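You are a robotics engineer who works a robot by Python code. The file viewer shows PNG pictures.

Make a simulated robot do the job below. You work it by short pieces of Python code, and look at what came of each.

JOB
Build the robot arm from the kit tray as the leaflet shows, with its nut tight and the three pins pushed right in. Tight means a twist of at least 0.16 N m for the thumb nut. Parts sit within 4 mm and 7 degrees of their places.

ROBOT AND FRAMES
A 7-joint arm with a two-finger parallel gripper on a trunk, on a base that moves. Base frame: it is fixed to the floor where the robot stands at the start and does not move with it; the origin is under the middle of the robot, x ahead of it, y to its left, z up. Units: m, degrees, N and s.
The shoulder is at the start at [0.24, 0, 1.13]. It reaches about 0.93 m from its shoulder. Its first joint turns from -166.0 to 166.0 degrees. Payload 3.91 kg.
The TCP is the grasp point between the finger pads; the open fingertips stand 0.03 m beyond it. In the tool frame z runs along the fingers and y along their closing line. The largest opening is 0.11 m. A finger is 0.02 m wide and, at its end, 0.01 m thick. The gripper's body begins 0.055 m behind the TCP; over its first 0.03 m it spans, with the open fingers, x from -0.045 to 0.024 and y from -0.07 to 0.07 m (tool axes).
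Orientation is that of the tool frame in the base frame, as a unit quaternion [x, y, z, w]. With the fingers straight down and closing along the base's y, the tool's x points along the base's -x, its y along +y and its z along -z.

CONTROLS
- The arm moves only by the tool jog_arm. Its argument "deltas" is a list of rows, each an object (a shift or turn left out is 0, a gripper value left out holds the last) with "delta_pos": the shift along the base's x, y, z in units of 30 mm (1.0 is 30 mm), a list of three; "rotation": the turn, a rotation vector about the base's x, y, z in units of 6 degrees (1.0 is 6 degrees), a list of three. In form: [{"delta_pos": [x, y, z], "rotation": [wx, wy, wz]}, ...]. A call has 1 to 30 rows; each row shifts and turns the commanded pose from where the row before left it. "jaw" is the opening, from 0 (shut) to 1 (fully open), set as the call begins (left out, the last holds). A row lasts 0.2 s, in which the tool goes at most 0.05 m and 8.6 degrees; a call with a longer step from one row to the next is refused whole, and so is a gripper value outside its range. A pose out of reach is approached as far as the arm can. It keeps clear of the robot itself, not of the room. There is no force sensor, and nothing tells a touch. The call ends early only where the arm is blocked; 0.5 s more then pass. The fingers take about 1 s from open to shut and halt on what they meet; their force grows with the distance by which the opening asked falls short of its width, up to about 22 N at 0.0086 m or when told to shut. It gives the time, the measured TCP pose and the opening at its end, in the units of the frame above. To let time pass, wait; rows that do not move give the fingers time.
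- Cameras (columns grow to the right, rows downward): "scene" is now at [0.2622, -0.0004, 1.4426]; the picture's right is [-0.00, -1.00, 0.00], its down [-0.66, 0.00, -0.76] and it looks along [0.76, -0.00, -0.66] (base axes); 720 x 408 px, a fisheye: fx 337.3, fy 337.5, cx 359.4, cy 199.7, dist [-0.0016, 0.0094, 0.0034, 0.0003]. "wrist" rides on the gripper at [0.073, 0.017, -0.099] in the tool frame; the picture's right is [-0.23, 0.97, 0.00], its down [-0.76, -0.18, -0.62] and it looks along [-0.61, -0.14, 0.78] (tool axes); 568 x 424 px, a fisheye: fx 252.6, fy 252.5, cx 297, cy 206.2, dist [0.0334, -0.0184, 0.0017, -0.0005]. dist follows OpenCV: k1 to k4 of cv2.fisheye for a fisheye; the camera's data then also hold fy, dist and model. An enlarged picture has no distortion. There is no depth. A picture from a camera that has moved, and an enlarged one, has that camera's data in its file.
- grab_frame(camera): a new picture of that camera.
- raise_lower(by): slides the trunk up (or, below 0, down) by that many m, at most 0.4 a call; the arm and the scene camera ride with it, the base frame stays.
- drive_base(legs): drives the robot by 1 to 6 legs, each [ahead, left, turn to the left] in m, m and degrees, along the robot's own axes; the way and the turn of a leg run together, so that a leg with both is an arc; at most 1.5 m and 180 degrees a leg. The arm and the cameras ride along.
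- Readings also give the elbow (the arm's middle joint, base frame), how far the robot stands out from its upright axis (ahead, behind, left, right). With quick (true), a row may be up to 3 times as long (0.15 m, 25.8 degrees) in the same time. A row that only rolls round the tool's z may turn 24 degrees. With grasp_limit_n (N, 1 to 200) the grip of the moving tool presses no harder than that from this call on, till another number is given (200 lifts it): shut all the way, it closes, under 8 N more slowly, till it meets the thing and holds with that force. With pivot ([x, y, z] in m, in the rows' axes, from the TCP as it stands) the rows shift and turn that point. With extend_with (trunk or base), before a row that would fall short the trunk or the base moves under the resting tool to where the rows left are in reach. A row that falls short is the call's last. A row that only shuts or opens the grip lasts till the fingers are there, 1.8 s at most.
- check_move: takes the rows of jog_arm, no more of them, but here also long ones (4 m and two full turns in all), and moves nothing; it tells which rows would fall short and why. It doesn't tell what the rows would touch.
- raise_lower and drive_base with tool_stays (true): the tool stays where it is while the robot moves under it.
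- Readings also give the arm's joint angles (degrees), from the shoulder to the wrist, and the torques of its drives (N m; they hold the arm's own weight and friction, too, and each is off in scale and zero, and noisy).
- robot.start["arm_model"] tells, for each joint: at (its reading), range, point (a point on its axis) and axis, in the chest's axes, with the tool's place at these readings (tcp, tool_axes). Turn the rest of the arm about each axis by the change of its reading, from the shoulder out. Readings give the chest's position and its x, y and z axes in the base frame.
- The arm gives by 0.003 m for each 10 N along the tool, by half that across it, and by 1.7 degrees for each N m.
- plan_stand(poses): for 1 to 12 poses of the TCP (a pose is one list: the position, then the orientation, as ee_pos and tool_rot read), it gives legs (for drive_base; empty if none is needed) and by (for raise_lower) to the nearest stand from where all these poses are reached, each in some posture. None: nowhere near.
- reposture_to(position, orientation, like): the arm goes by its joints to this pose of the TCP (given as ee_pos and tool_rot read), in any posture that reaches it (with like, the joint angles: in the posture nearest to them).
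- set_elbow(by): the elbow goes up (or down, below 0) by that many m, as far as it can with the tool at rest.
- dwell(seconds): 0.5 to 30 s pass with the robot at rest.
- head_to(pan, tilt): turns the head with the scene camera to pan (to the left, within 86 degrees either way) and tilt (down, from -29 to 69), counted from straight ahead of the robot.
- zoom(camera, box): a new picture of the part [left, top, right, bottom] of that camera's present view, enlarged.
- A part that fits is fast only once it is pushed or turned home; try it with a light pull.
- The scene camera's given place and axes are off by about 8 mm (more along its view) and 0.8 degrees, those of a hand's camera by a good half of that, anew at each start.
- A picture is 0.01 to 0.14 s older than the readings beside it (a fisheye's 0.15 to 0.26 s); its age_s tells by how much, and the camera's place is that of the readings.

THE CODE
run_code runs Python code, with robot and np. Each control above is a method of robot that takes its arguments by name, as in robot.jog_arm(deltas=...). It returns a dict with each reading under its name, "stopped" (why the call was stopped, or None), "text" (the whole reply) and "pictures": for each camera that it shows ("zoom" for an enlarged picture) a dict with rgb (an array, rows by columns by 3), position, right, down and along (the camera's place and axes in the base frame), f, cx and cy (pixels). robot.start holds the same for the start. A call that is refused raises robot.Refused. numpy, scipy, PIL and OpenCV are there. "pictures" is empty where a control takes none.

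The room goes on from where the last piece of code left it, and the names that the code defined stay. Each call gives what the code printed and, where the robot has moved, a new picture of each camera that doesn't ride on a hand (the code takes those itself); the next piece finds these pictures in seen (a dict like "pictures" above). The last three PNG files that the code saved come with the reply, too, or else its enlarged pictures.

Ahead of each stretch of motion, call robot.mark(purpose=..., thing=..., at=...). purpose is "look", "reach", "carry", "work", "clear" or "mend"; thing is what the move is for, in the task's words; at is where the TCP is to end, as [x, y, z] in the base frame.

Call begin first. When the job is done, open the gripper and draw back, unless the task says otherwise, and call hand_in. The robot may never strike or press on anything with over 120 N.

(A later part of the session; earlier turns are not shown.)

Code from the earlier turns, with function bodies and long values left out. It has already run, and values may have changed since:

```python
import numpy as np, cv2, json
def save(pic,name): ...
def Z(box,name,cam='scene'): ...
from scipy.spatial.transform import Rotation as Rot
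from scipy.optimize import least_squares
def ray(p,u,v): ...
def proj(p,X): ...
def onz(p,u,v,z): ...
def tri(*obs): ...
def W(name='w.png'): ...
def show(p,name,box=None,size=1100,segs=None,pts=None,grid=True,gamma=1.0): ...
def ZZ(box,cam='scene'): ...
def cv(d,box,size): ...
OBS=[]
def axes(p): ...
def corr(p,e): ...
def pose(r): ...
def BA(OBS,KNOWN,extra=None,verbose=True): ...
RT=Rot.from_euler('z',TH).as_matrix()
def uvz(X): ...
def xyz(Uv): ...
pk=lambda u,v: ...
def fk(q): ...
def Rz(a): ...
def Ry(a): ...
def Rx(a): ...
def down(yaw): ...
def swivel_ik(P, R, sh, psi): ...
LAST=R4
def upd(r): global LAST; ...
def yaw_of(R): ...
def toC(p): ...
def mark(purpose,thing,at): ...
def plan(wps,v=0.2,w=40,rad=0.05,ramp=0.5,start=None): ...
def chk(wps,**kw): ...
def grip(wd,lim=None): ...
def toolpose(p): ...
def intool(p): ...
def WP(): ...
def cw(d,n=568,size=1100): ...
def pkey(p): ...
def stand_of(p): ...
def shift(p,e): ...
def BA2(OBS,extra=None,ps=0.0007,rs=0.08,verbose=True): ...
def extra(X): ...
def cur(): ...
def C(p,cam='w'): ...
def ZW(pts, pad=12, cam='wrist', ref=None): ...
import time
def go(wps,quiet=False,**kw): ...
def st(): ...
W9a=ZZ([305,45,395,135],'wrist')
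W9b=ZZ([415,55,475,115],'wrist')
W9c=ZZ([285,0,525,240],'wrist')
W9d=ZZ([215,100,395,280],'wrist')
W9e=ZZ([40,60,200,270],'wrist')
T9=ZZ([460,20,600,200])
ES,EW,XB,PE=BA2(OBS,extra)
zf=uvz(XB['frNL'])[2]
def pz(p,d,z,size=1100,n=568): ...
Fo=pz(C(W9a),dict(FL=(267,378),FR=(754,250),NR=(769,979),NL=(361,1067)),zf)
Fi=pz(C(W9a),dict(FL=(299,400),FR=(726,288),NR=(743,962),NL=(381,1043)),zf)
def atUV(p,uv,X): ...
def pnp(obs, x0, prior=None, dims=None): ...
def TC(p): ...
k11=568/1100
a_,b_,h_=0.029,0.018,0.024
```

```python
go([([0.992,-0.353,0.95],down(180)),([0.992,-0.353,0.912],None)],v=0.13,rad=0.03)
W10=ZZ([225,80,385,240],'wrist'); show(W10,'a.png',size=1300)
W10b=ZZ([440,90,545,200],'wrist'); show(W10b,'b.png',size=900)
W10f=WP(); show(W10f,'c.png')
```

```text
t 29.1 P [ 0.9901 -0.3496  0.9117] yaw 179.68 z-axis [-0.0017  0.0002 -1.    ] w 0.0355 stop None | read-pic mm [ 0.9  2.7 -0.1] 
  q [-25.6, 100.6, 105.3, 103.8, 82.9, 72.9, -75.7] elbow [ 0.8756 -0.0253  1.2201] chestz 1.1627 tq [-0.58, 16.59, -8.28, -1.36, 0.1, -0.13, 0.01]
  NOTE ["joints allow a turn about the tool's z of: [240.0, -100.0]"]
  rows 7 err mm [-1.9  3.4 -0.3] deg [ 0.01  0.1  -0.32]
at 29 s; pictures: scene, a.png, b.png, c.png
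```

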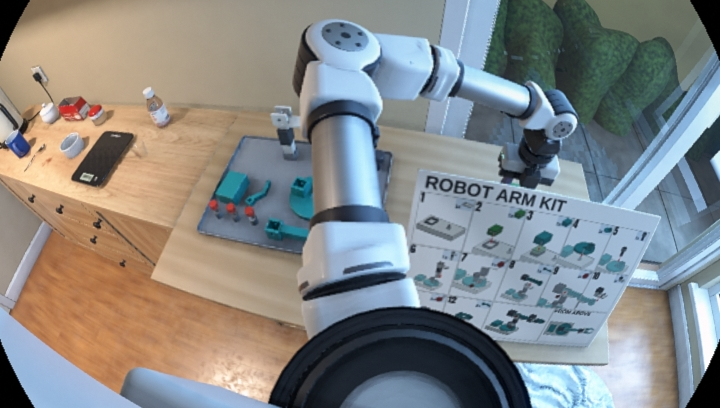

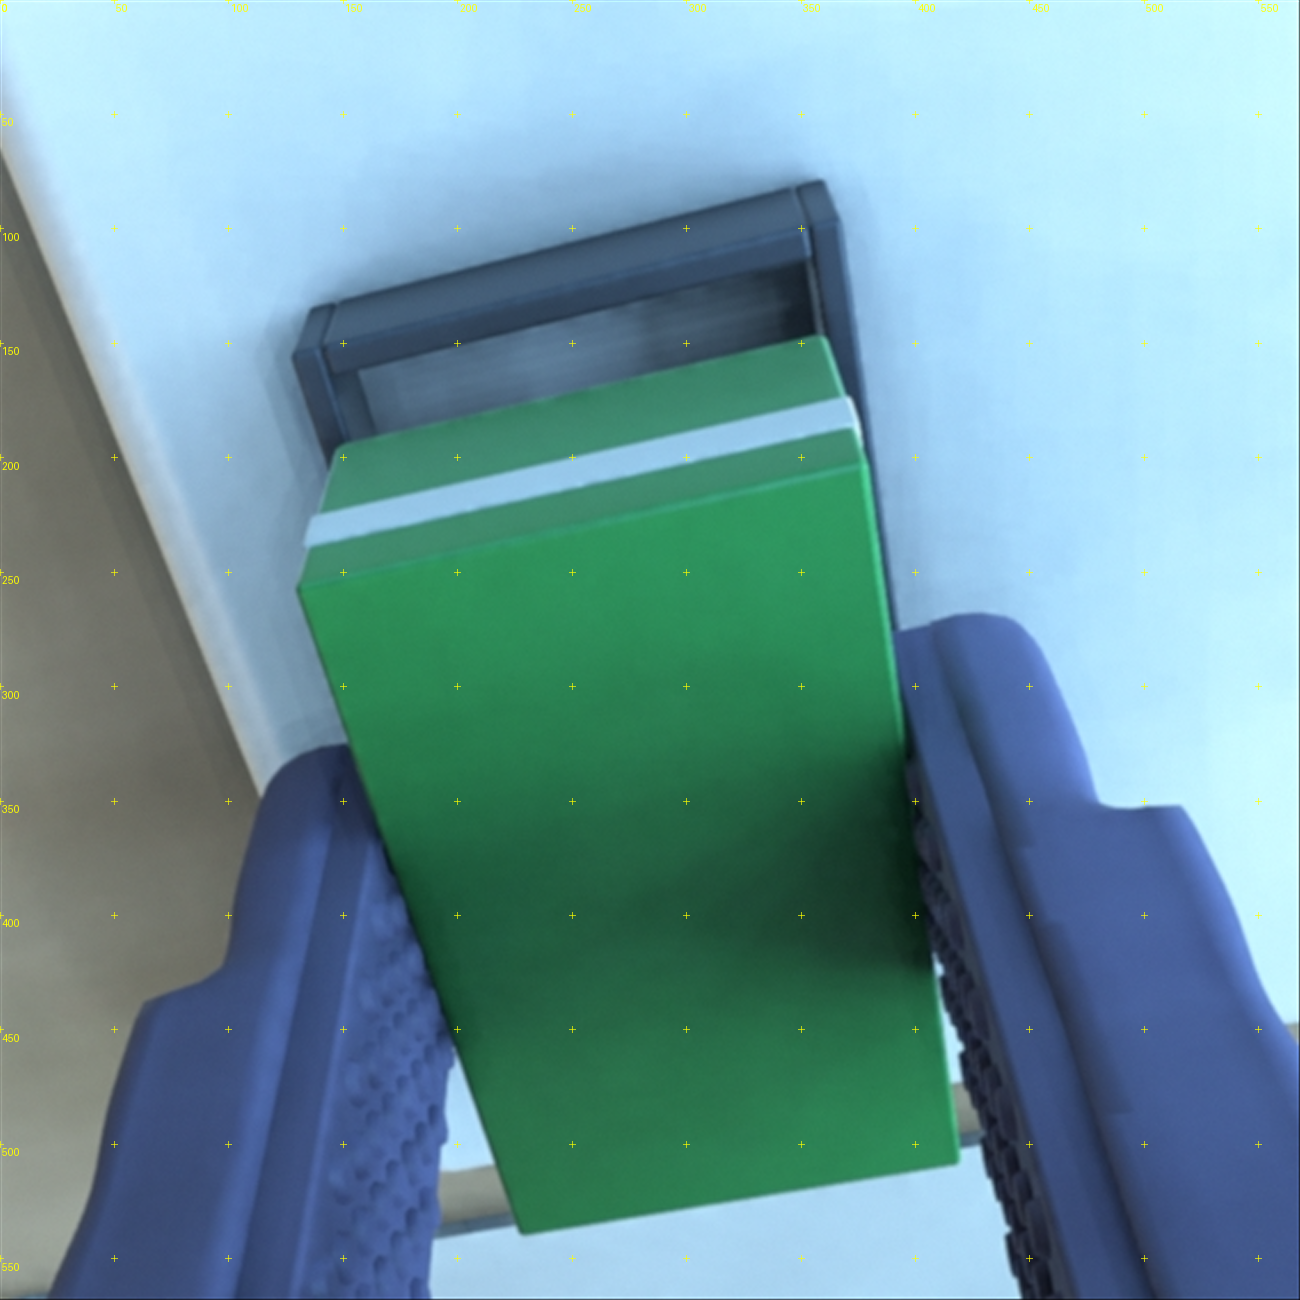

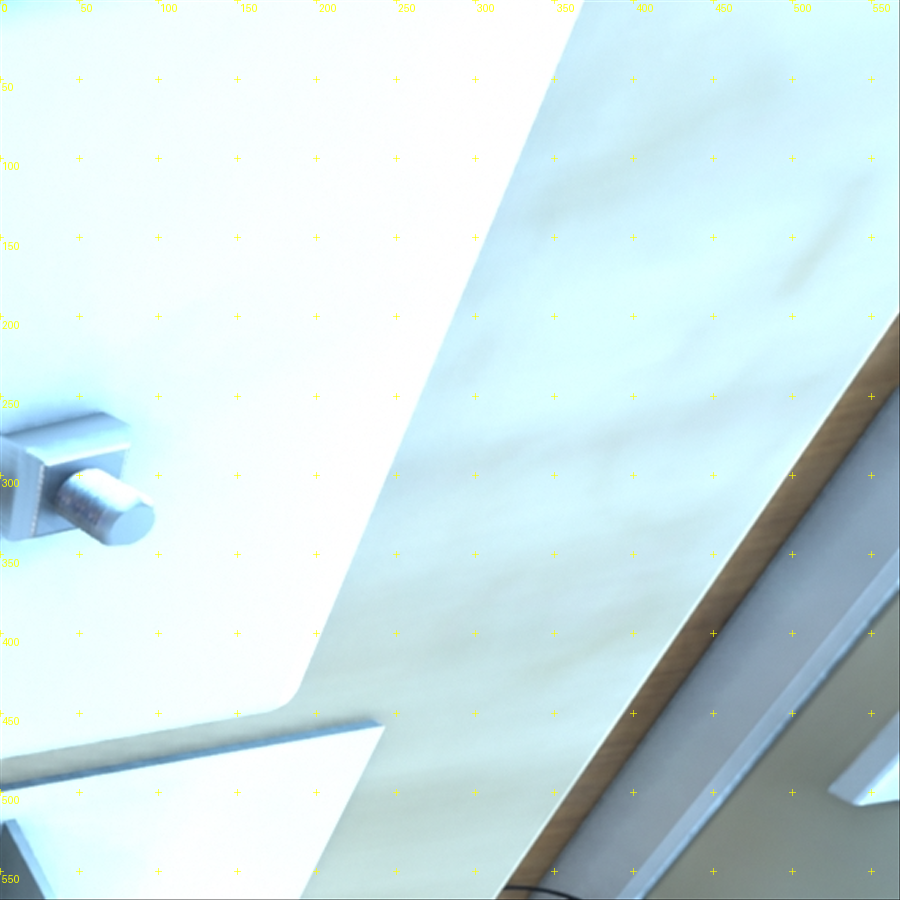

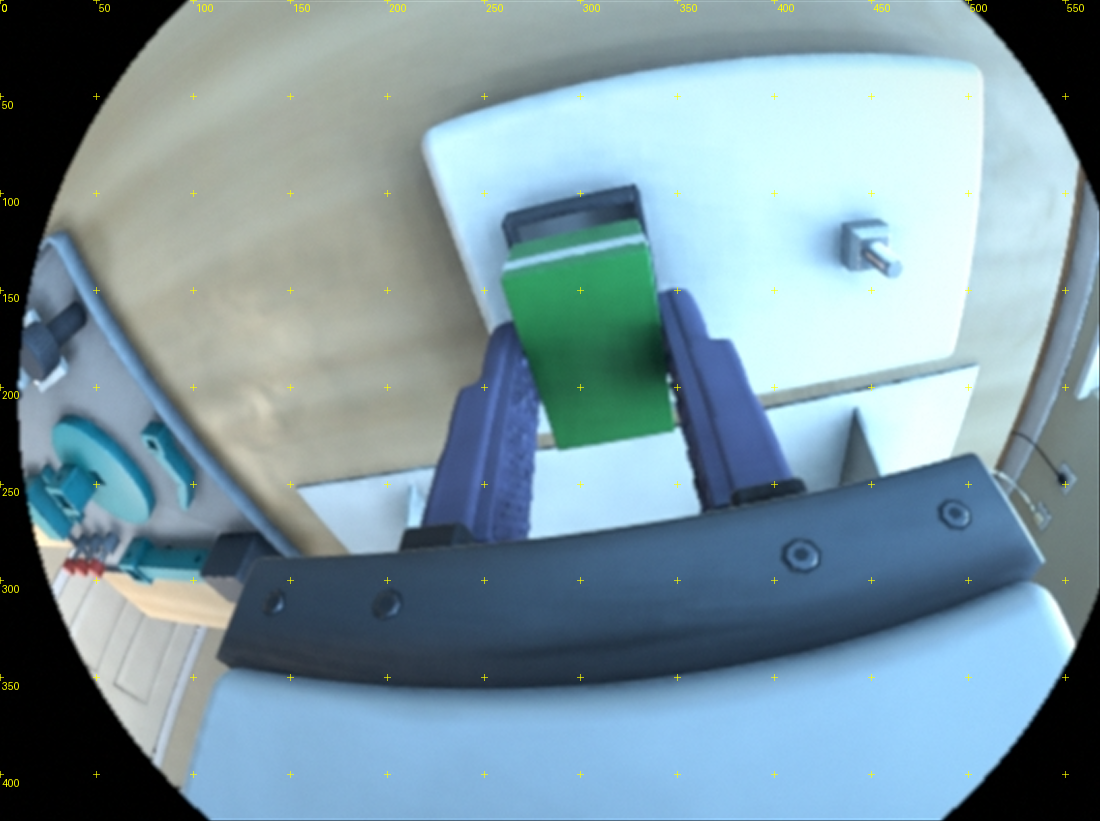

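```python
OBS.append(('w',W9a,cw(dict(fiFL=(299,400),fiFR=(726,288),fbFR=(717,237))),1.0))
OBS.append(('w',W10,cw(dict(frFL=(292,355),frFR=(839,217),fiFL=(332,376),fiFR=(808,257),fbFR=(823,179)),size=1300),0.7))
OBS.append(('w',W10b,cw(dict(stud=(133,525),qFL=(40,462),qFR=(131,449),qNL=(34,531),footR=(385,727),gusR=(8,821)),size=900),1.0))
OBS.append(('w',W9b,cw(dict(stud=(450,480),qFL=(329,414),qFR=(446,380),qNL=(311,529)),size=800),1.5))
OBS.append(('w',W9c,cw(dict(gusR=(475,1076),footR=(661,1021)),size=1300),0.7))
OBS.append(('w',W10f,cw(dict(foot=(298,487),fR=(152,438))),0.7))
def extra(X):
    r=[]
    for g in (['bF','bL','bN','bR'],['cFL','cFR','cNL','cNR'],['hFL','hFR','hNR','hNL'],['sFL','sFR','sNR','sNL'],['p1','p2','p3'],['fL','fR'],['Ltl','Ltr'],['Lbl','Lbr'],['CBR','CFR'],['aFL','aFR','aNL','aNR'],['frNL','frNR','frFR','frFL','fiFL','fiFR'],['qFL','qFR','qNL'],['foot','footR','gus','gusR']):
        z=np.array([X[k][2] for k in g]); r+=list((z-z.mean())/0.0003)
    return np.array(r)
ES,EW,XB,PE=BA2(OBS,extra,ps=0.0012,rs=0.2)
for k in ['frNL','frNR','frFR','frFL','fiFL','fiFR','fbFR','stud','qFL','qFR','qNL','gus','gusR','foot','footR','nut','fR']: print(k,uvz(XB[k]))
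def CP(p): return toC(shift(corr(p,EW),PE[pkey(p)]))
for p in (W9a,W10): 
    P,R=toolpose(shift(p,PE[pkey(p)])); print('tool',uvz(P),yaw_of(RT.T@R),(RT.T@R)[:,2])
Fi=pz(CP(W9a),dict(FL=(299,400),FR=(726,288),NR=(743,962),NL=(381,1043)),XB['fiFL'][2]); print(np.mean(list(Fi.values()),0))
tB,RB=pnp([(TC(W9d),[(a_,-b_,0),(a_,b_,0),(-a_,b_,0),(-a_,-b_,0),(a_,-b_,h_),(a_,b_,h_)],np.array([(281,313),(714,216),(787,751),(452,806),(312,205),(683,120)])*k11)],[0,0,0.019,0,0,0])
```

```text
rms 0.67429172090865 max 4.704132573437221 finger [-0.     -0.0003]
scene [-0.594  -0.785   0.0016] [-1.357   5.345  18.6872] sd [0.1847 0.1708 0.1583] [1.7546 2.1372 1.8489]
wrist [ 0.3428 -0.2697 -0.2759] [-5.1273 -2.9159  9.3332] sd [0.1636 0.1442 0.0795] [0.4095 0.7507 0.8306]
stand [-0.01  0.    0.05] [-0.7  1.6  0.1]
stand [ 0.   -0.   -0.03] [-2.   1.4 -0.7]
pose [ 0.2622 -0.0004  1.4426] [-0.07  0.03  0.03] [-0.1  0.1  0.1]
pose [0.4932 0.1428 1.4347] [-0.01 -0.09  0.05] [ 0.   0.3 -0.4]
pose [0.4864 0.187  1.4287] [ 0.07  0.   -0.06] [ 0.1 -0.3 -0.2]
pose [0.5807 0.4241 1.1759] [-0.01  0.05 -0.01] [-0.3  0.1 -0.4]
pose [0.6446 0.2131 1.2124] [ 0.11  0.13 -0.05] [-0.5 -0.4  0.1]
pose [ 0.5558 -0.063   1.4546] [-0.01  0.14  0.  ] [ 0.  -0.1  0.2]
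pose [1.0642 0.3183 1.0482] [-0.25 -0.06  0.19] [ 0.7 -0.2  0.5]
pose [ 1.0884 -0.1957  1.1019] [ 0.31  0.2  -0.43] [-0.7  0.7 -0.6]
pose [ 1.098  -0.2424  1.011 ] [0.09 0.   0.08] [ 0.7 -0.3  0.6]
frNL [ 0.959  -0.3288  0.8618]
frNR [ 0.9589 -0.3705  0.8618]
frFR [ 1.0228 -0.3705  0.8616]
frFL [ 1.0227 -0.3287  0.8618]
fiFL [ 1.0205 -0.3312  0.8618]
fiFR [ 1.0206 -0.3679  0.8618]
fbFR [ 1.0226 -0.3704  0.8493]
stud [ 0.9905 -0.4484  0.8734]
qFL [ 0.9965 -0.4422  0.8587]
qFR [ 0.9965 -0.4548  0.8588]
qNL [ 0.9845 -0.4428  0.8586]
gus [ 0.8809 -0.2191  0.8207]
gusR [ 0.8827 -0.4709  0.8206]
foot [ 0.8919 -0.1375  0.8206]
footR [ 0.8937 -0.5547  0.8206]
nut [ 1.0572 -0.0488  0.8691]
fR [ 0.96   -0.0564  0.8337]
tool [ 0.9852 -0.3012  1.0022] 179.8768220903368 [-0.0026  0.0036 -1.    ]
tool [ 0.9908 -0.3498  0.9123] 179.7577589146226 [-0.0016  0.0018 -1.    ]
  FL [ 1.0206 -0.3312  0.8618]
  FR [ 1.0205 -0.368   0.8618]
  NR [ 0.9612 -0.368   0.8618]
  NL [ 0.9611 -0.3312  0.8618]
[ 0.9908 -0.3496  0.8618]
  t [-0.0021 -0.0001  0.0179] drot [0.18 0.   0.08] res [-0.5 -0.5  0.3  0.2  0.3 -0.4 -0.2 -0.2 -0.3  0.6  0.3  0.2] sd [0.15 0.09 0.31] [0.36 0.29 0.17]
at 29 s; pictures: none, as the robot has not moved
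```

```python
def mv(steps,**kw):
    # relative waypoints (cumulative offsets from the present commanded pose): (dP, rotvec deg in the counter frame)
    P0,R0=cur(); wps=[(P0+np.array(s[0],float),Rot.from_rotvec(np.radians(s[1] if len(s)>1 and s[1] is not None else [0,0,0])).as_matrix()@R0) for s in steps]
    return go(wps,start=(P0,R0),**kw)
mv([([0.0022,0.0001,-0.0065],[0,0,0.3])],v=0.03)
W11=ZZ([250,85,350,185],'wrist'); show(W11,'a.png',size=1300)
```

```text
t 29.9 P [ 0.9939 -0.35    0.9051] yaw 180.15 z-axis [-0.0044  0.0003 -1.    ] w 0.0355 stop None | read-pic mm [-0.2  2.8 -0.5] 
  q [-25.2, 100.0, 105.9, 103.1, 83.4, 72.5, -75.9] elbow [ 0.8779 -0.0227  1.2133] chestz 1.1627 tq [-0.82, 17.17, -8.66, -1.17, 0.11, -0.09, -0.02]
  NOTE ["joints allow a turn about the tool's z of: [240.0, -100.0]"]
  rows 3 err mm [ 1.6 -0.6 -0.1] deg [0.   0.15 0.17]
at 30 s; pictures: scene, a.png
```

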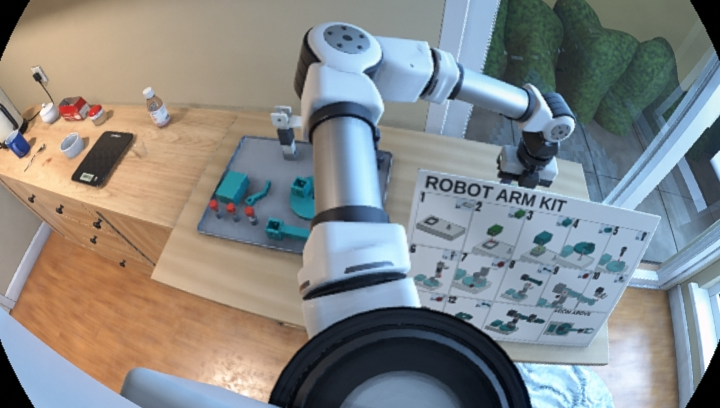

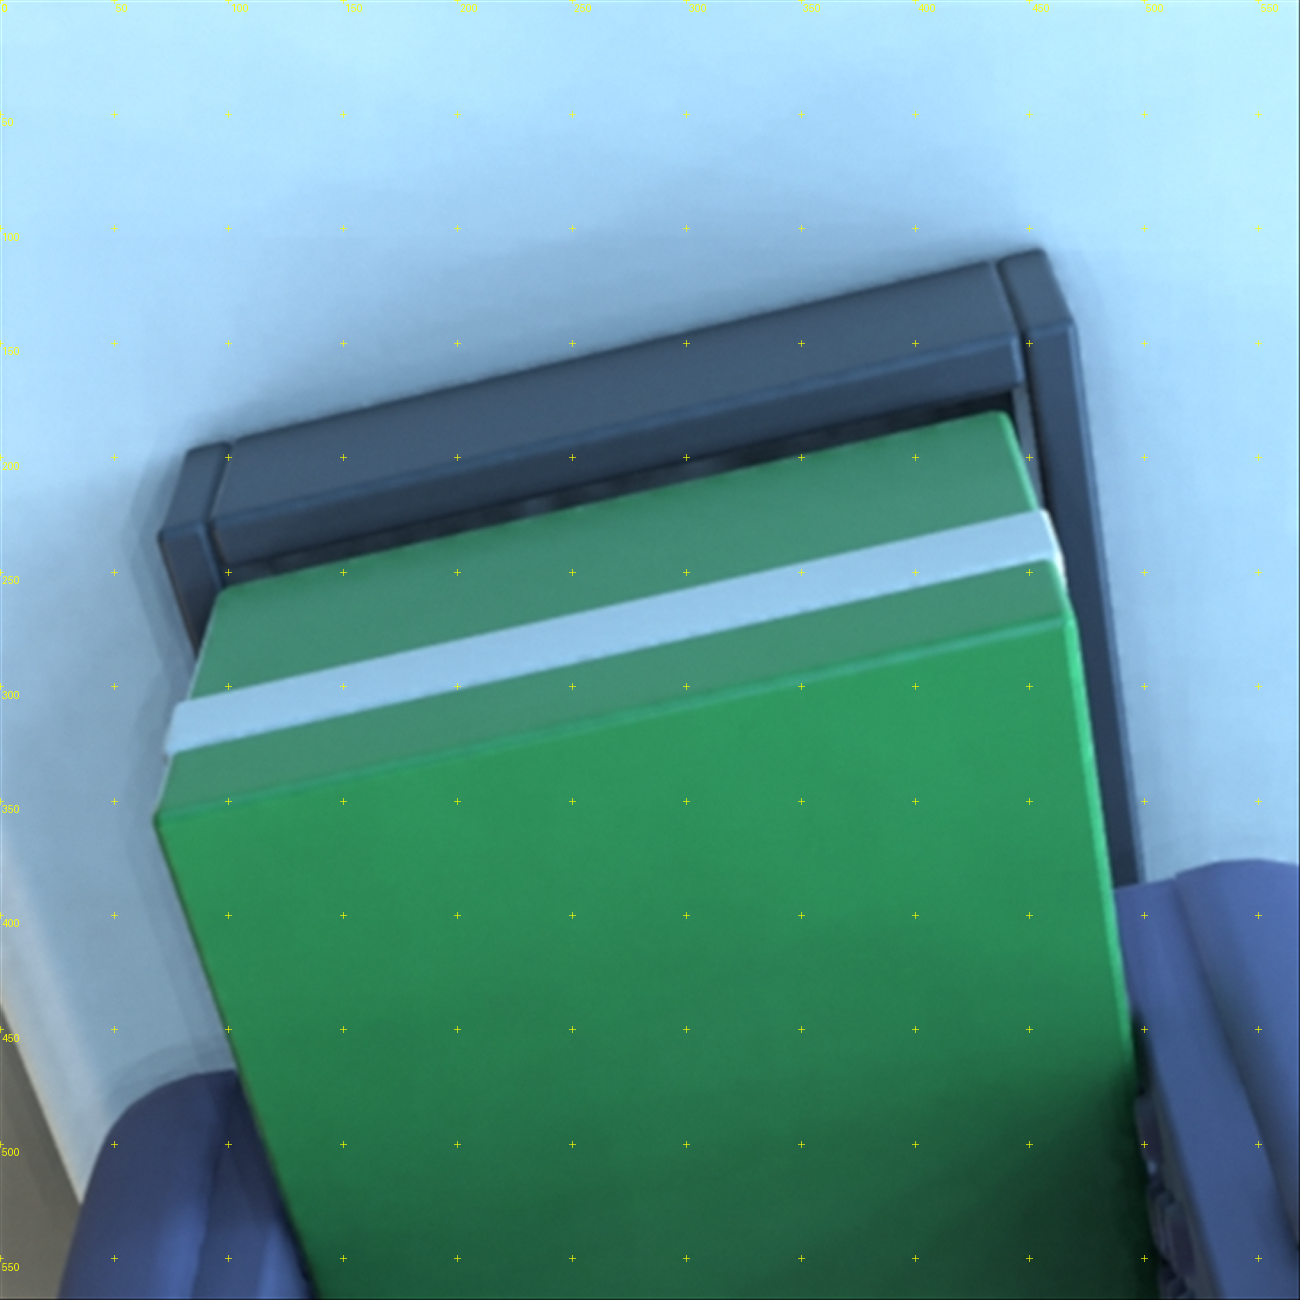

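```python
k13=568/1300
# model in tool-like axes (x=+U, y=-V, z down), origin at the frame's top centre
M=[(0.0319,-0.0209,0),(0.0319,0.0209,0),(0.0319,0.0209,0.0123),(0.0319,-0.0209,0.0123)]
tF,RF=pnp([(TC(W11),M,np.array([(158,537),(1076,320),(1043,247),(187,451)])*k13)],[0,0,0.043,0,0,0],prior=[1,1,0.002,0.2,0.2,1])
tB,RB=pnp([(TC(W11),[(a_,-b_,0),(a_,b_,0),(a_,-b_,h_),(a_,b_,h_)],np.array([(155,822),(1074,617),(220,592),(1006,410)])*k13)],[-0.0021,0,0.0179,0.18,0,0.08],prior=[0.001,0.001,0.0005,0.2,0.2,0.2])
tF0,RF0=pnp([(TC(W10),M,np.array([(292,355),(839,217),(823,179),(313,308)])*k13)],[0,0,0.05,0,0,0],prior=[1,1,0.002,0.2,0.2,1])
```

```text
t [-0.0022  0.0005  0.0431] drot [ 0.11 -0.08 -0.  ] res [-0.6  0.4 -0.4  0.8  0.4 -0.8  0.7 -0.4] sd [0.11 0.09 0.36] [0.19 0.18 0.15]
  t [-0.002   0.      0.0178] drot [ 0.05  0.23 -0.06] res [-0.2 -0.9 -0.2 -0.3 -0.1  0.9  0.5  0.5] sd [0.11 0.08 0.27] [0.15 0.15 0.13]
  t [ 0.     -0.      0.0506] drot [ 0.   -0.07 -0.54] res [ 0.2  0.4  0.1  0.9 -0.1 -0.8 -0.3 -0.5] sd [0.17 0.15 0.6 ] [0.19 0.19 0.23]
at 30 s; pictures: none, as the robot has not moved
```

```python
mv([([-0.0002,-0.0005,-0.001],None),([-0.0002,-0.0005,-0.015],None)],v=0.02,rad=0.001)
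W12=ZZ([250,85,350,185],'wrist'); show(W12,'a.png',size=1300)
```

```text
t 31.4 P [ 0.9944 -0.3506  0.8943] yaw 180.14 z-axis [-0.0001  0.0024 -1.    ] w 0.0355 stop None | read-pic mm [-1.5  0.2  0.4] 
  q [-24.7, 99.1, 107.0, 102.8, 84.5, 71.7, -76.3] elbow [ 0.8772 -0.0245  1.2094] chestz 1.1618 tq [0.74, 13.72, -5.97, -2.15, 0.85, -1.34, -0.05]
  NOTE ["joints allow a turn about the tool's z of: [240.0, -100.0]"]
  rows 7 err mm [ 0.6 -0.1  4.2] deg [ 0.12 -0.24 -0.01]
at 31 s; pictures: scene, a.png
```

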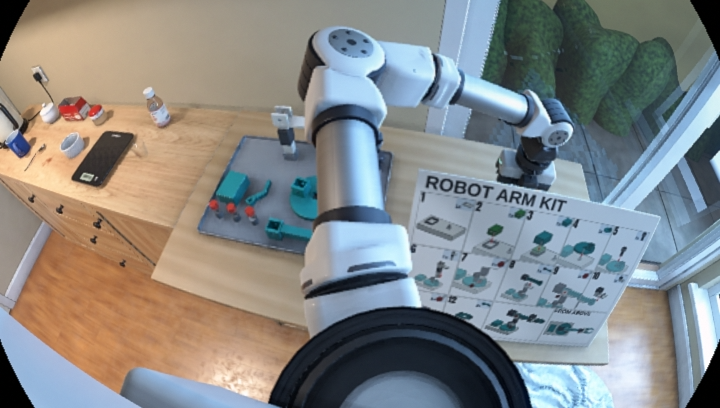

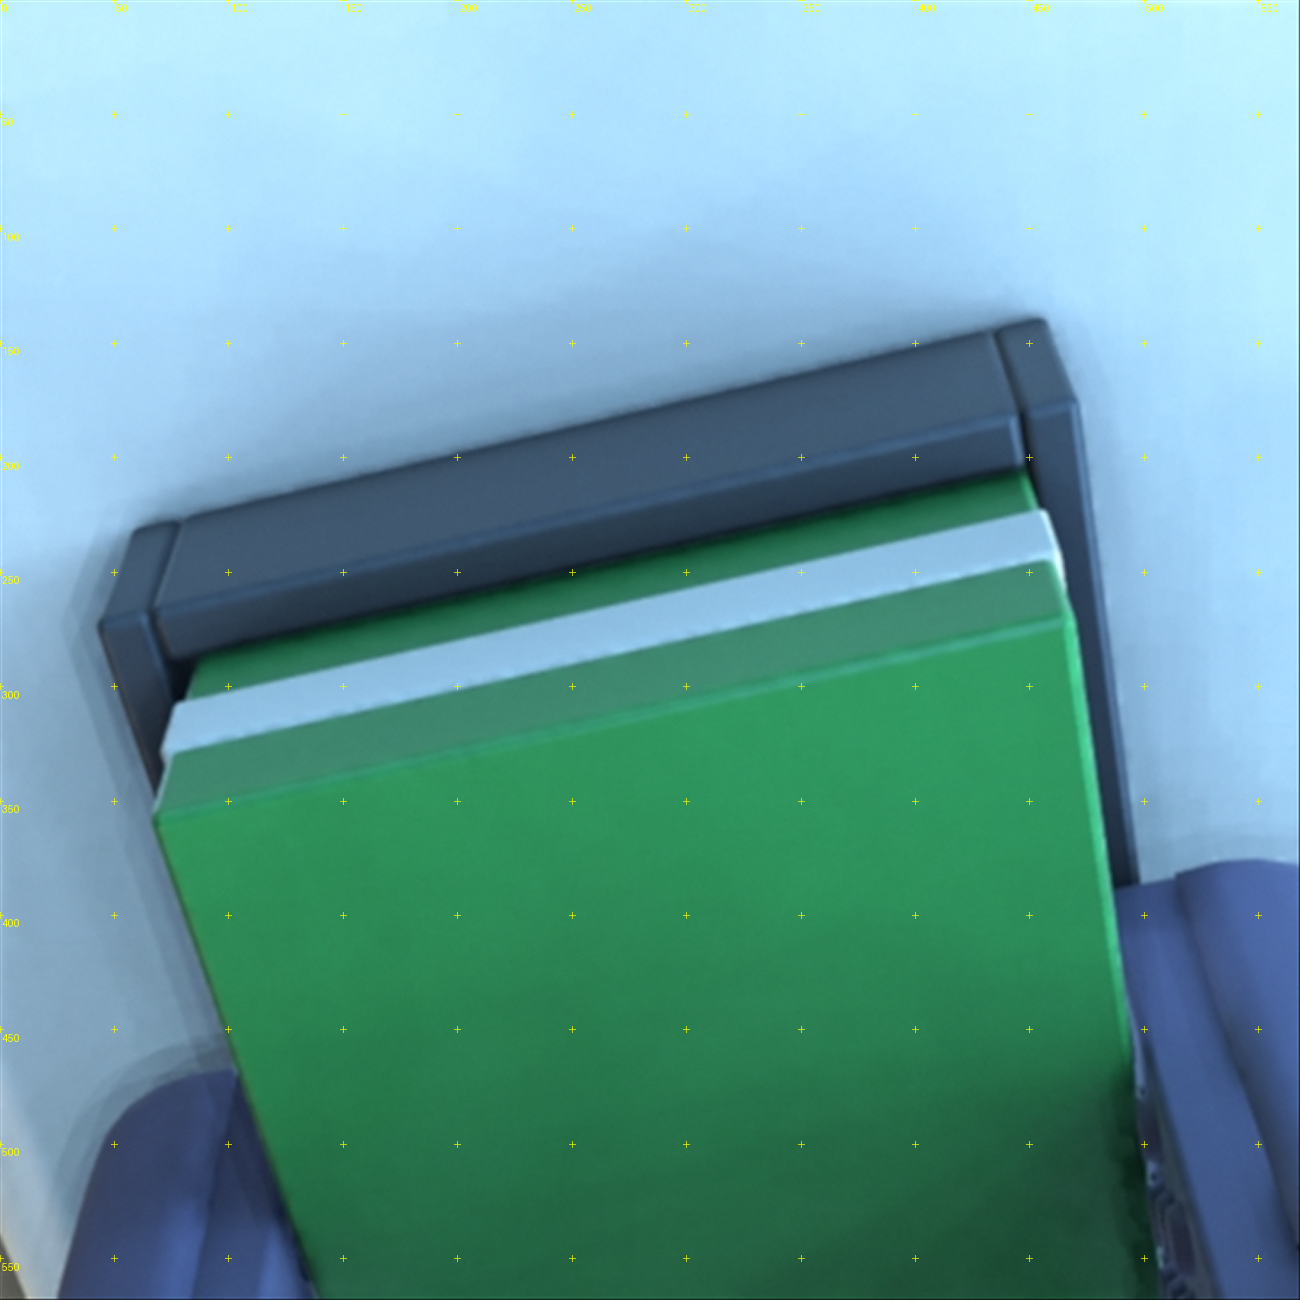

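```python
def force(r1,r0):
    q=np.array(r1['joint angles']); p,R,pts,ax=fk(q)
    J=np.stack([np.r_[np.cross(ax[i],p-pts[i]),ax[i]] for i in range(7)])
    dt=np.array(r1['joint torques'])-np.array(r0['joint torques'] if isinstance(r0,dict) else r0)
    wgt=1/np.array([.4,.5,.4,.3,.1,.07,.04])
    A=np.vstack([-J*wgt[:,None],np.c_[np.zeros((3,3)),np.eye(3)/0.4]]); F=np.linalg.lstsq(A,np.r_[dt*wgt,0,0,0],rcond=None)[0]
    return F.round(2)
print(force(LAST,[-0.7,16.8,-8.45,-1.25,0.1,-0.11,0]))
for hh in (0.010,0.0123):
    M=[(0.0319,-0.0209,0),(0.0319,0.0209,0),(0.0319,0.0209,hh),(0.0319,-0.0209,hh)]
    pnp([(TC(W12),M,np.array([(99,625),(1081,400),(1044,317),(135,530)])*k13)],[0,0,0.033,0,0,0],prior=[1,1,0.002,0.2,0.2,1])
    pnp([(TC(W11),M,np.array([(158,537),(1076,320),(1043,247),(187,451)])*k13)],[0,0,0.043,0,0,0],prior=[1,1,0.002,0.2,0.2,1])
```

```text
[-4.7   5.26 11.83 -0.09  0.11 -0.05]
  t [-0.0019 -0.0006  0.0333] drot [-0.    0.33  0.07] res [ 0.8 -2.5 -1.8 -2.1  2.4  2.1 -1.4  2.8] sd [0.1  0.09 0.32] [0.19 0.19 0.14]
  t [-0.0021  0.0006  0.0441] drot [-0.01  0.31 -0.03] res [ 0.4 -2.7 -1.4 -1.9  2.   2.  -0.9  2.9] sd [0.11 0.09 0.36] [0.19 0.19 0.15]
  t [-0.002  -0.0006  0.0322] drot [ 0.14 -0.14  0.12] res [-0.3  0.9 -0.8  0.9  0.6 -0.9  0.6 -1. ] sd [0.1  0.09 0.32] [0.18 0.18 0.14]
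  t [-0.0022  0.0005  0.0431] drot [ 0.11 -0.08 -0.  ] res [-0.6  0.4 -0.4  0.8  0.4 -0.8  0.7 -0.4] sd [0.11 0.09 0.36] [0.19 0.18 0.15]
at 31 s; pictures: none, as the robot has not moved
```

```python
mark('work','green board',[0.992,-0.350,0.892])
mv([([-0.0003,0.0006,-0.003],None)],v=0.02)
print(force(LAST,[-0.7,16.8,-8.45,-1.25,0.1,-0.11,0]))
W13=ZZ([250,85,350,185],'wrist'); show(W13,'a.png',size=1300)
```

```text
t 32.0 P [ 0.9944 -0.3506  0.8943] yaw 180.13 z-axis [ 0.0006  0.0009 -1.    ] w 0.0355 stop None | read-pic mm [-1.5  0.2  0.4] 
  q [-24.8, 99.1, 107.0, 102.8, 84.5, 71.6, -76.2] elbow [ 0.8772 -0.0245  1.2094] chestz 1.1618 tq [-0.1, 11.53, -3.01, -2.16, 0.86, -1.04, 0.02]
  NOTE ["joints allow a turn about the tool's z of: [240.0, -110.0]"]
  rows 2 err mm [ 0.3 -0.5  2.9] deg [-0.08 -0.04 -0.01]
[-5.15  3.52 18.56 -0.02 -0.05  0.02]
at 32 s; pictures: scene, a.png
```

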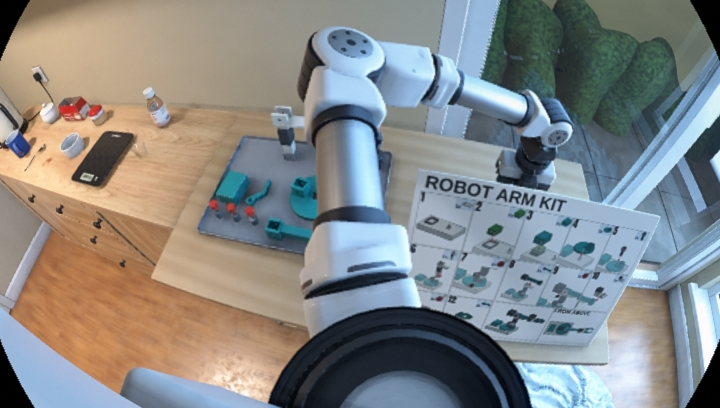

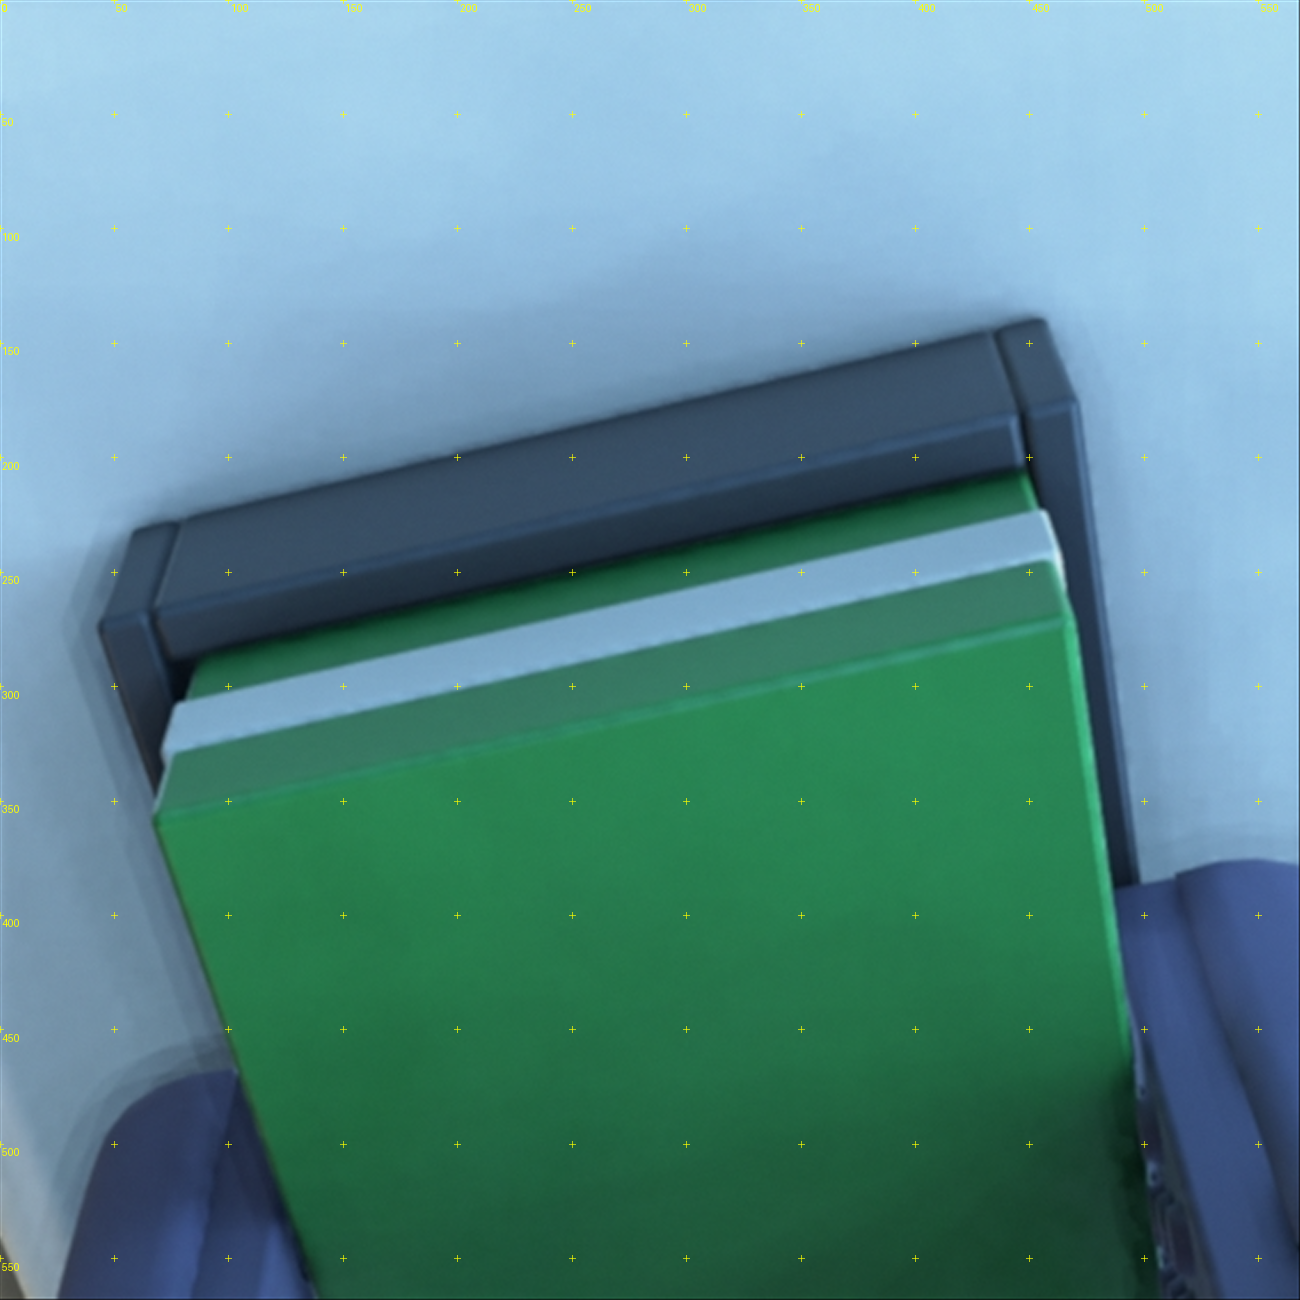

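```python
mark('clear','green board',[0.992,-0.350,0.95])
mv([([0,0,0.0065],None)],v=0.04,quiet=True)
def release(wd,n=2):
    return upd(robot.jog_arm(deltas=[{}]*n,jaw=float(wd/0.11)))
release(0.066)
mark('reach','teal cover',[0.9195,0.2657,0.869])
P0,R0=cur()
go([([P0[0],P0[1],0.975],None),([0.96,-0.05,0.975],down(178)),([0.9195,0.2657,0.975],down(175.8)),([0.9195,0.2657,0.915],None)],v=0.22,rad=[0.04,0.1,0.05])
cov=[uvz(XB[k]) for k in ('cFL','cFR','cNL','cNR')]
W14=ZW(cov,25); show(C(W14),'a.png',pts=cov,size=1300); W14f=WP(); show(W14f,'b.png')
```

```text
t 38.2 P [0.9197 0.2631 0.9141] yaw 175.81 z-axis [ 0.0013 -0.0042 -1.    ] w 0.0665 stop None | read-pic mm [-0.7  0.9 -1.4] 
  q [-90.7, 97.3, 103.9, 89.8, 82.2, 76.2, 6.8] elbow [0.5683 0.2145 1.1985] chestz 1.1624 tq [-0.72, 18.96, -8.34, -1.28, 0.06, -0.16, -0.04]
  NOTE ["joints allow a turn about the tool's z of: [160.0, -180.0]"]
  rows 20 err mm [ 0.2 -2.6 -0.9] deg [-0.24 -0.07  0.01]
at 38 s; pictures: scene, a.png, b.png
```

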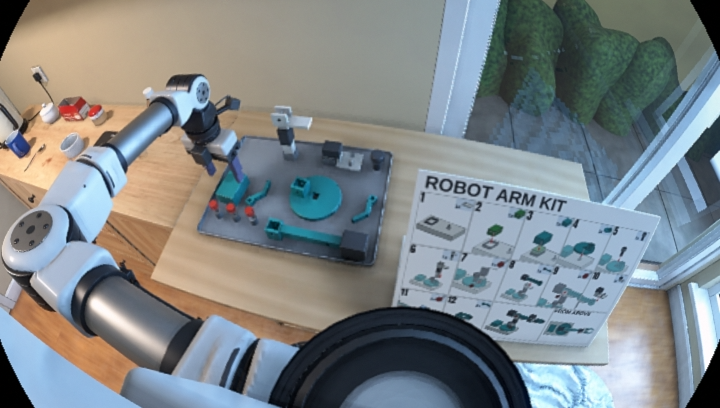

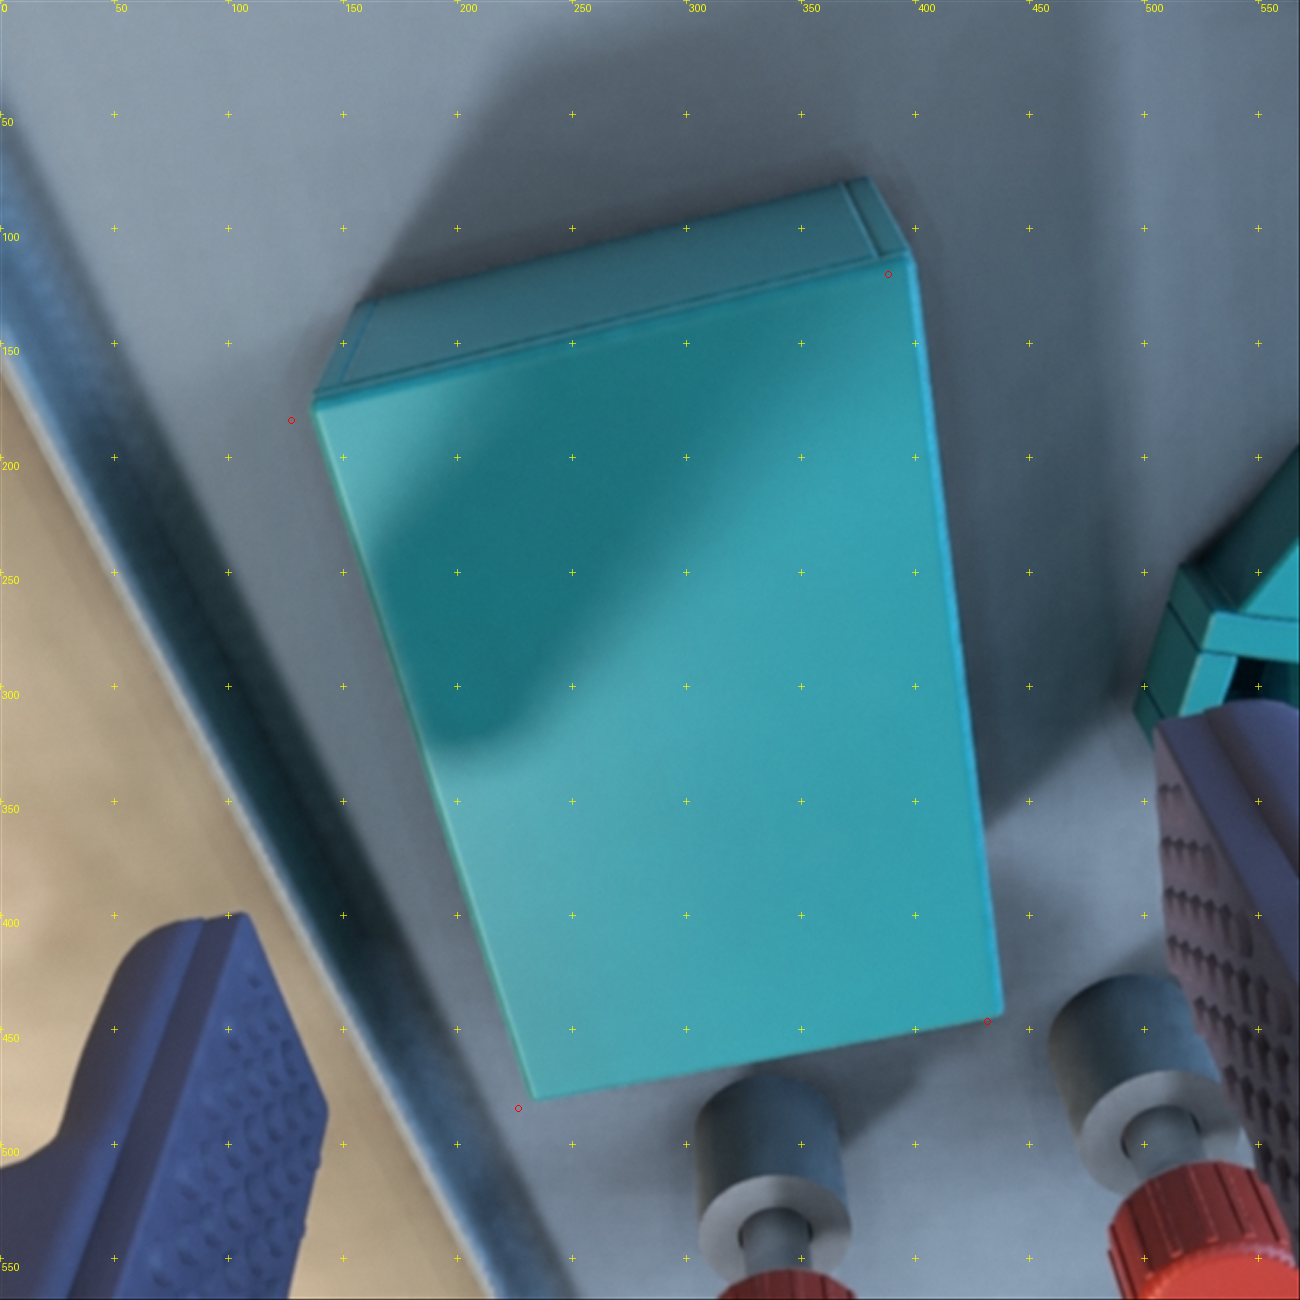

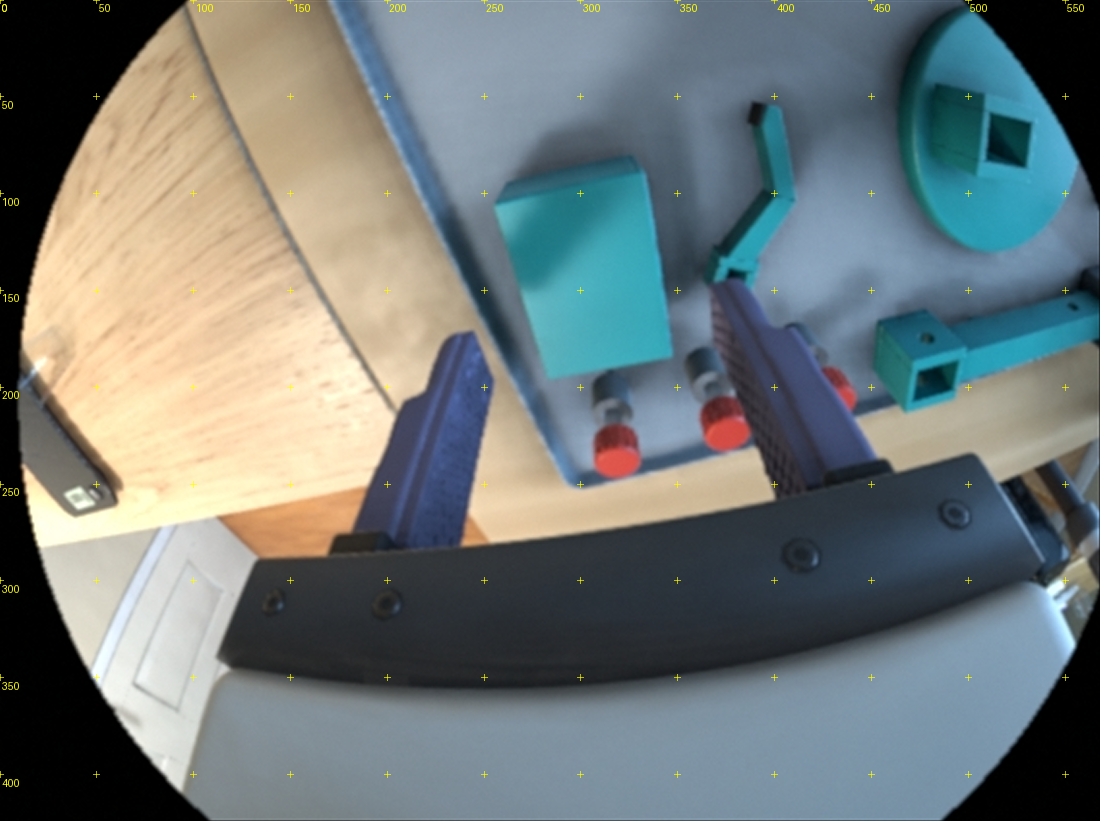

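```python
OBS.append(('w',W14,cw(dict(cFL=(313,405),cFR=(913,259),cNR=(1004,1013),cNL=(533,1099)),size=1300),0.8))
W14b=ZZ([290,170,450,260],'wrist'); W14c=ZZ([350,40,430,160],'wrist'); W14d=ZZ([455,0,568,135],'wrist')
ca,cb,chh=0.0346,0.0239,0.032
tC,RC=pnp([(TC(W14),[(ca,-cb,0),(ca,cb,0),(-ca,cb,0),(-ca,-cb,0),(ca,-cb,chh),(ca,cb,chh)],np.array([(313,405),(913,259),(1004,1013),(533,1099),(357,304),(870,177)])*k13)],[0,0,0.061,0,0,0],prior=[1,1,0.002,0.3,0.3,3])
def tmove(t,Rrel=None,zt=0.0):
    # offset and yaw (counter frame) that bring tool-frame point t to tool (0,0,zt)
    P,R=cur(); d=R@(np.array(t)-np.array([0,0,zt])); dy=0 if Rrel is None else -np.degrees(np.arctan2(Rrel[1,0],Rrel[0,0]))
    return d,dy
d,dy=tmove(tC,RC,0.016); print(d,dy)
mv([([d[0],d[1],-0.02],[0,0,dy]),(d,[0,0,dy])],v=0.1,quiet=True)
grip(0.0); time.sleep(0.4)
W15=ZZ([205,90,405,290],'wrist'); show(W15,'a.png',size=1300)
```

```text
t [ 0.0009 -0.0003  0.0611] drot [0.22 0.08 0.31] res [-1.2 -0.   0.2 -0.   0.  -0.5 -0.2 -0.2  0.8  0.5  0.5  0.2] sd [0.13 0.1  0.35] [0.22 0.2  0.13]
[ 0.001   0.     -0.0451] -0.30681983134749563
t 40.8 P [0.9207 0.2636 0.8689] yaw 175.20 z-axis [ 0.0029 -0.006  -1.    ] w 0.0477 stop None | read-pic mm [-0.6  2.  -0.5] 
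  q [-89.6, 93.7, 107.1, 88.1, 85.2, 72.9, 7.3] elbow [0.5773 0.2155 1.1746] chestz 1.1624 tq [-0.5, 18.55, -8.14, -1.11, -0.02, -0.09, -0.04]
  NOTE ["joints allow a turn about the tool's z of: [160.0, -180.0]"]
at 41 s; pictures: scene, a.png
```

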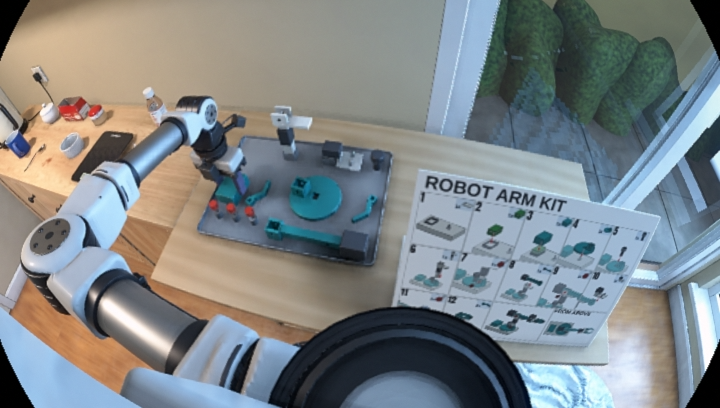

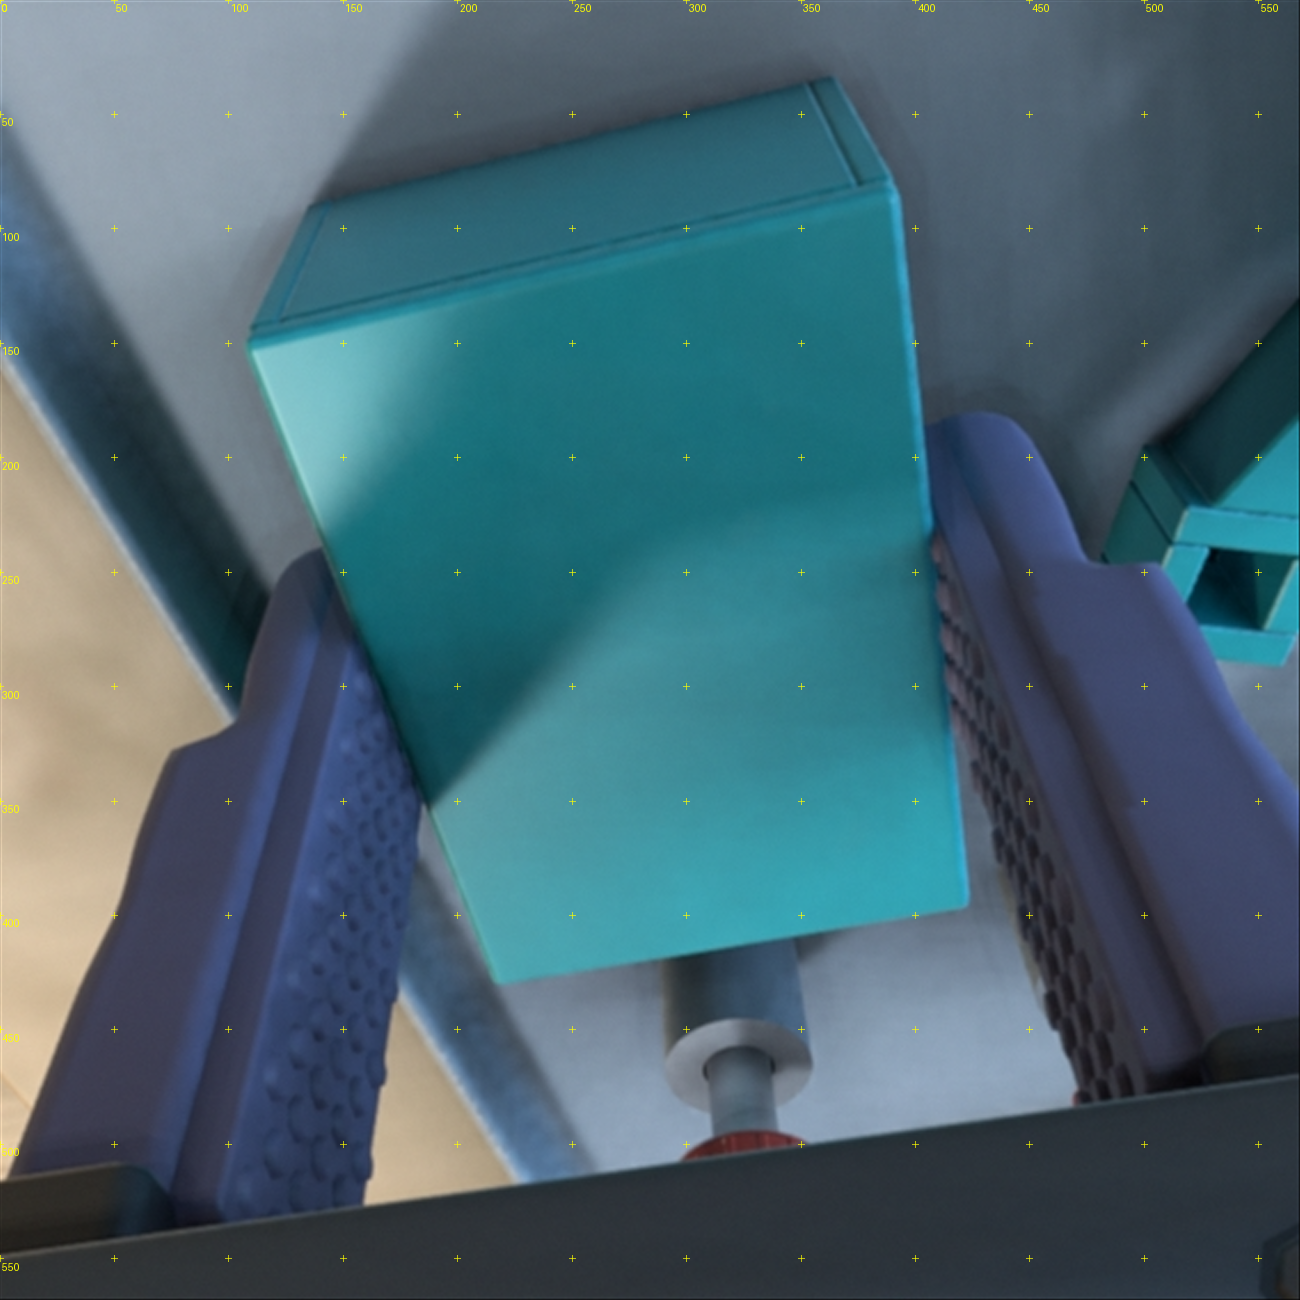

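```python
mark('carry','teal cover',[0.991,-0.3496,0.898])
P0,R0=cur()
go([([P0[0],P0[1],0.975],None),([0.96,-0.05,0.975],down(178)),([0.991,-0.3496,0.975],down(180)),([0.991,-0.3496,0.932],None)],v=0.22,rad=[0.05,0.1,0.035])
W16=ZZ([225,70,375,220],'wrist'); show(W16,'a.png',size=1300)
W16f=WP(); W16b=ZW([[0.9905,-0.4484,0.86]],30); show(W16b,'b.png',size=800)
```

```text
t 45.4 P [ 0.9936 -0.3474  0.9328] yaw 180.07 z-axis [-0.002   0.0029 -1.    ] w 0.0477 stop None | read-pic mm [0.3 0.3 0.9] 
  q [-26.0, 101.8, 103.4, 103.7, 81.3, 74.7, -75.5] elbow [ 0.873  -0.0212  1.2316] chestz 1.1645 tq [-0.96, 16.89, -8.44, -1.21, -0.01, -0.02, 0.02]
  NOTE ["joints allow a turn about the tool's z of: [240.0, -100.0]"]
  rows 20 err mm [2.6 2.2 0.8] deg [0.17 0.12 0.07]
at 45 s; pictures: scene, a.png, b.png
```

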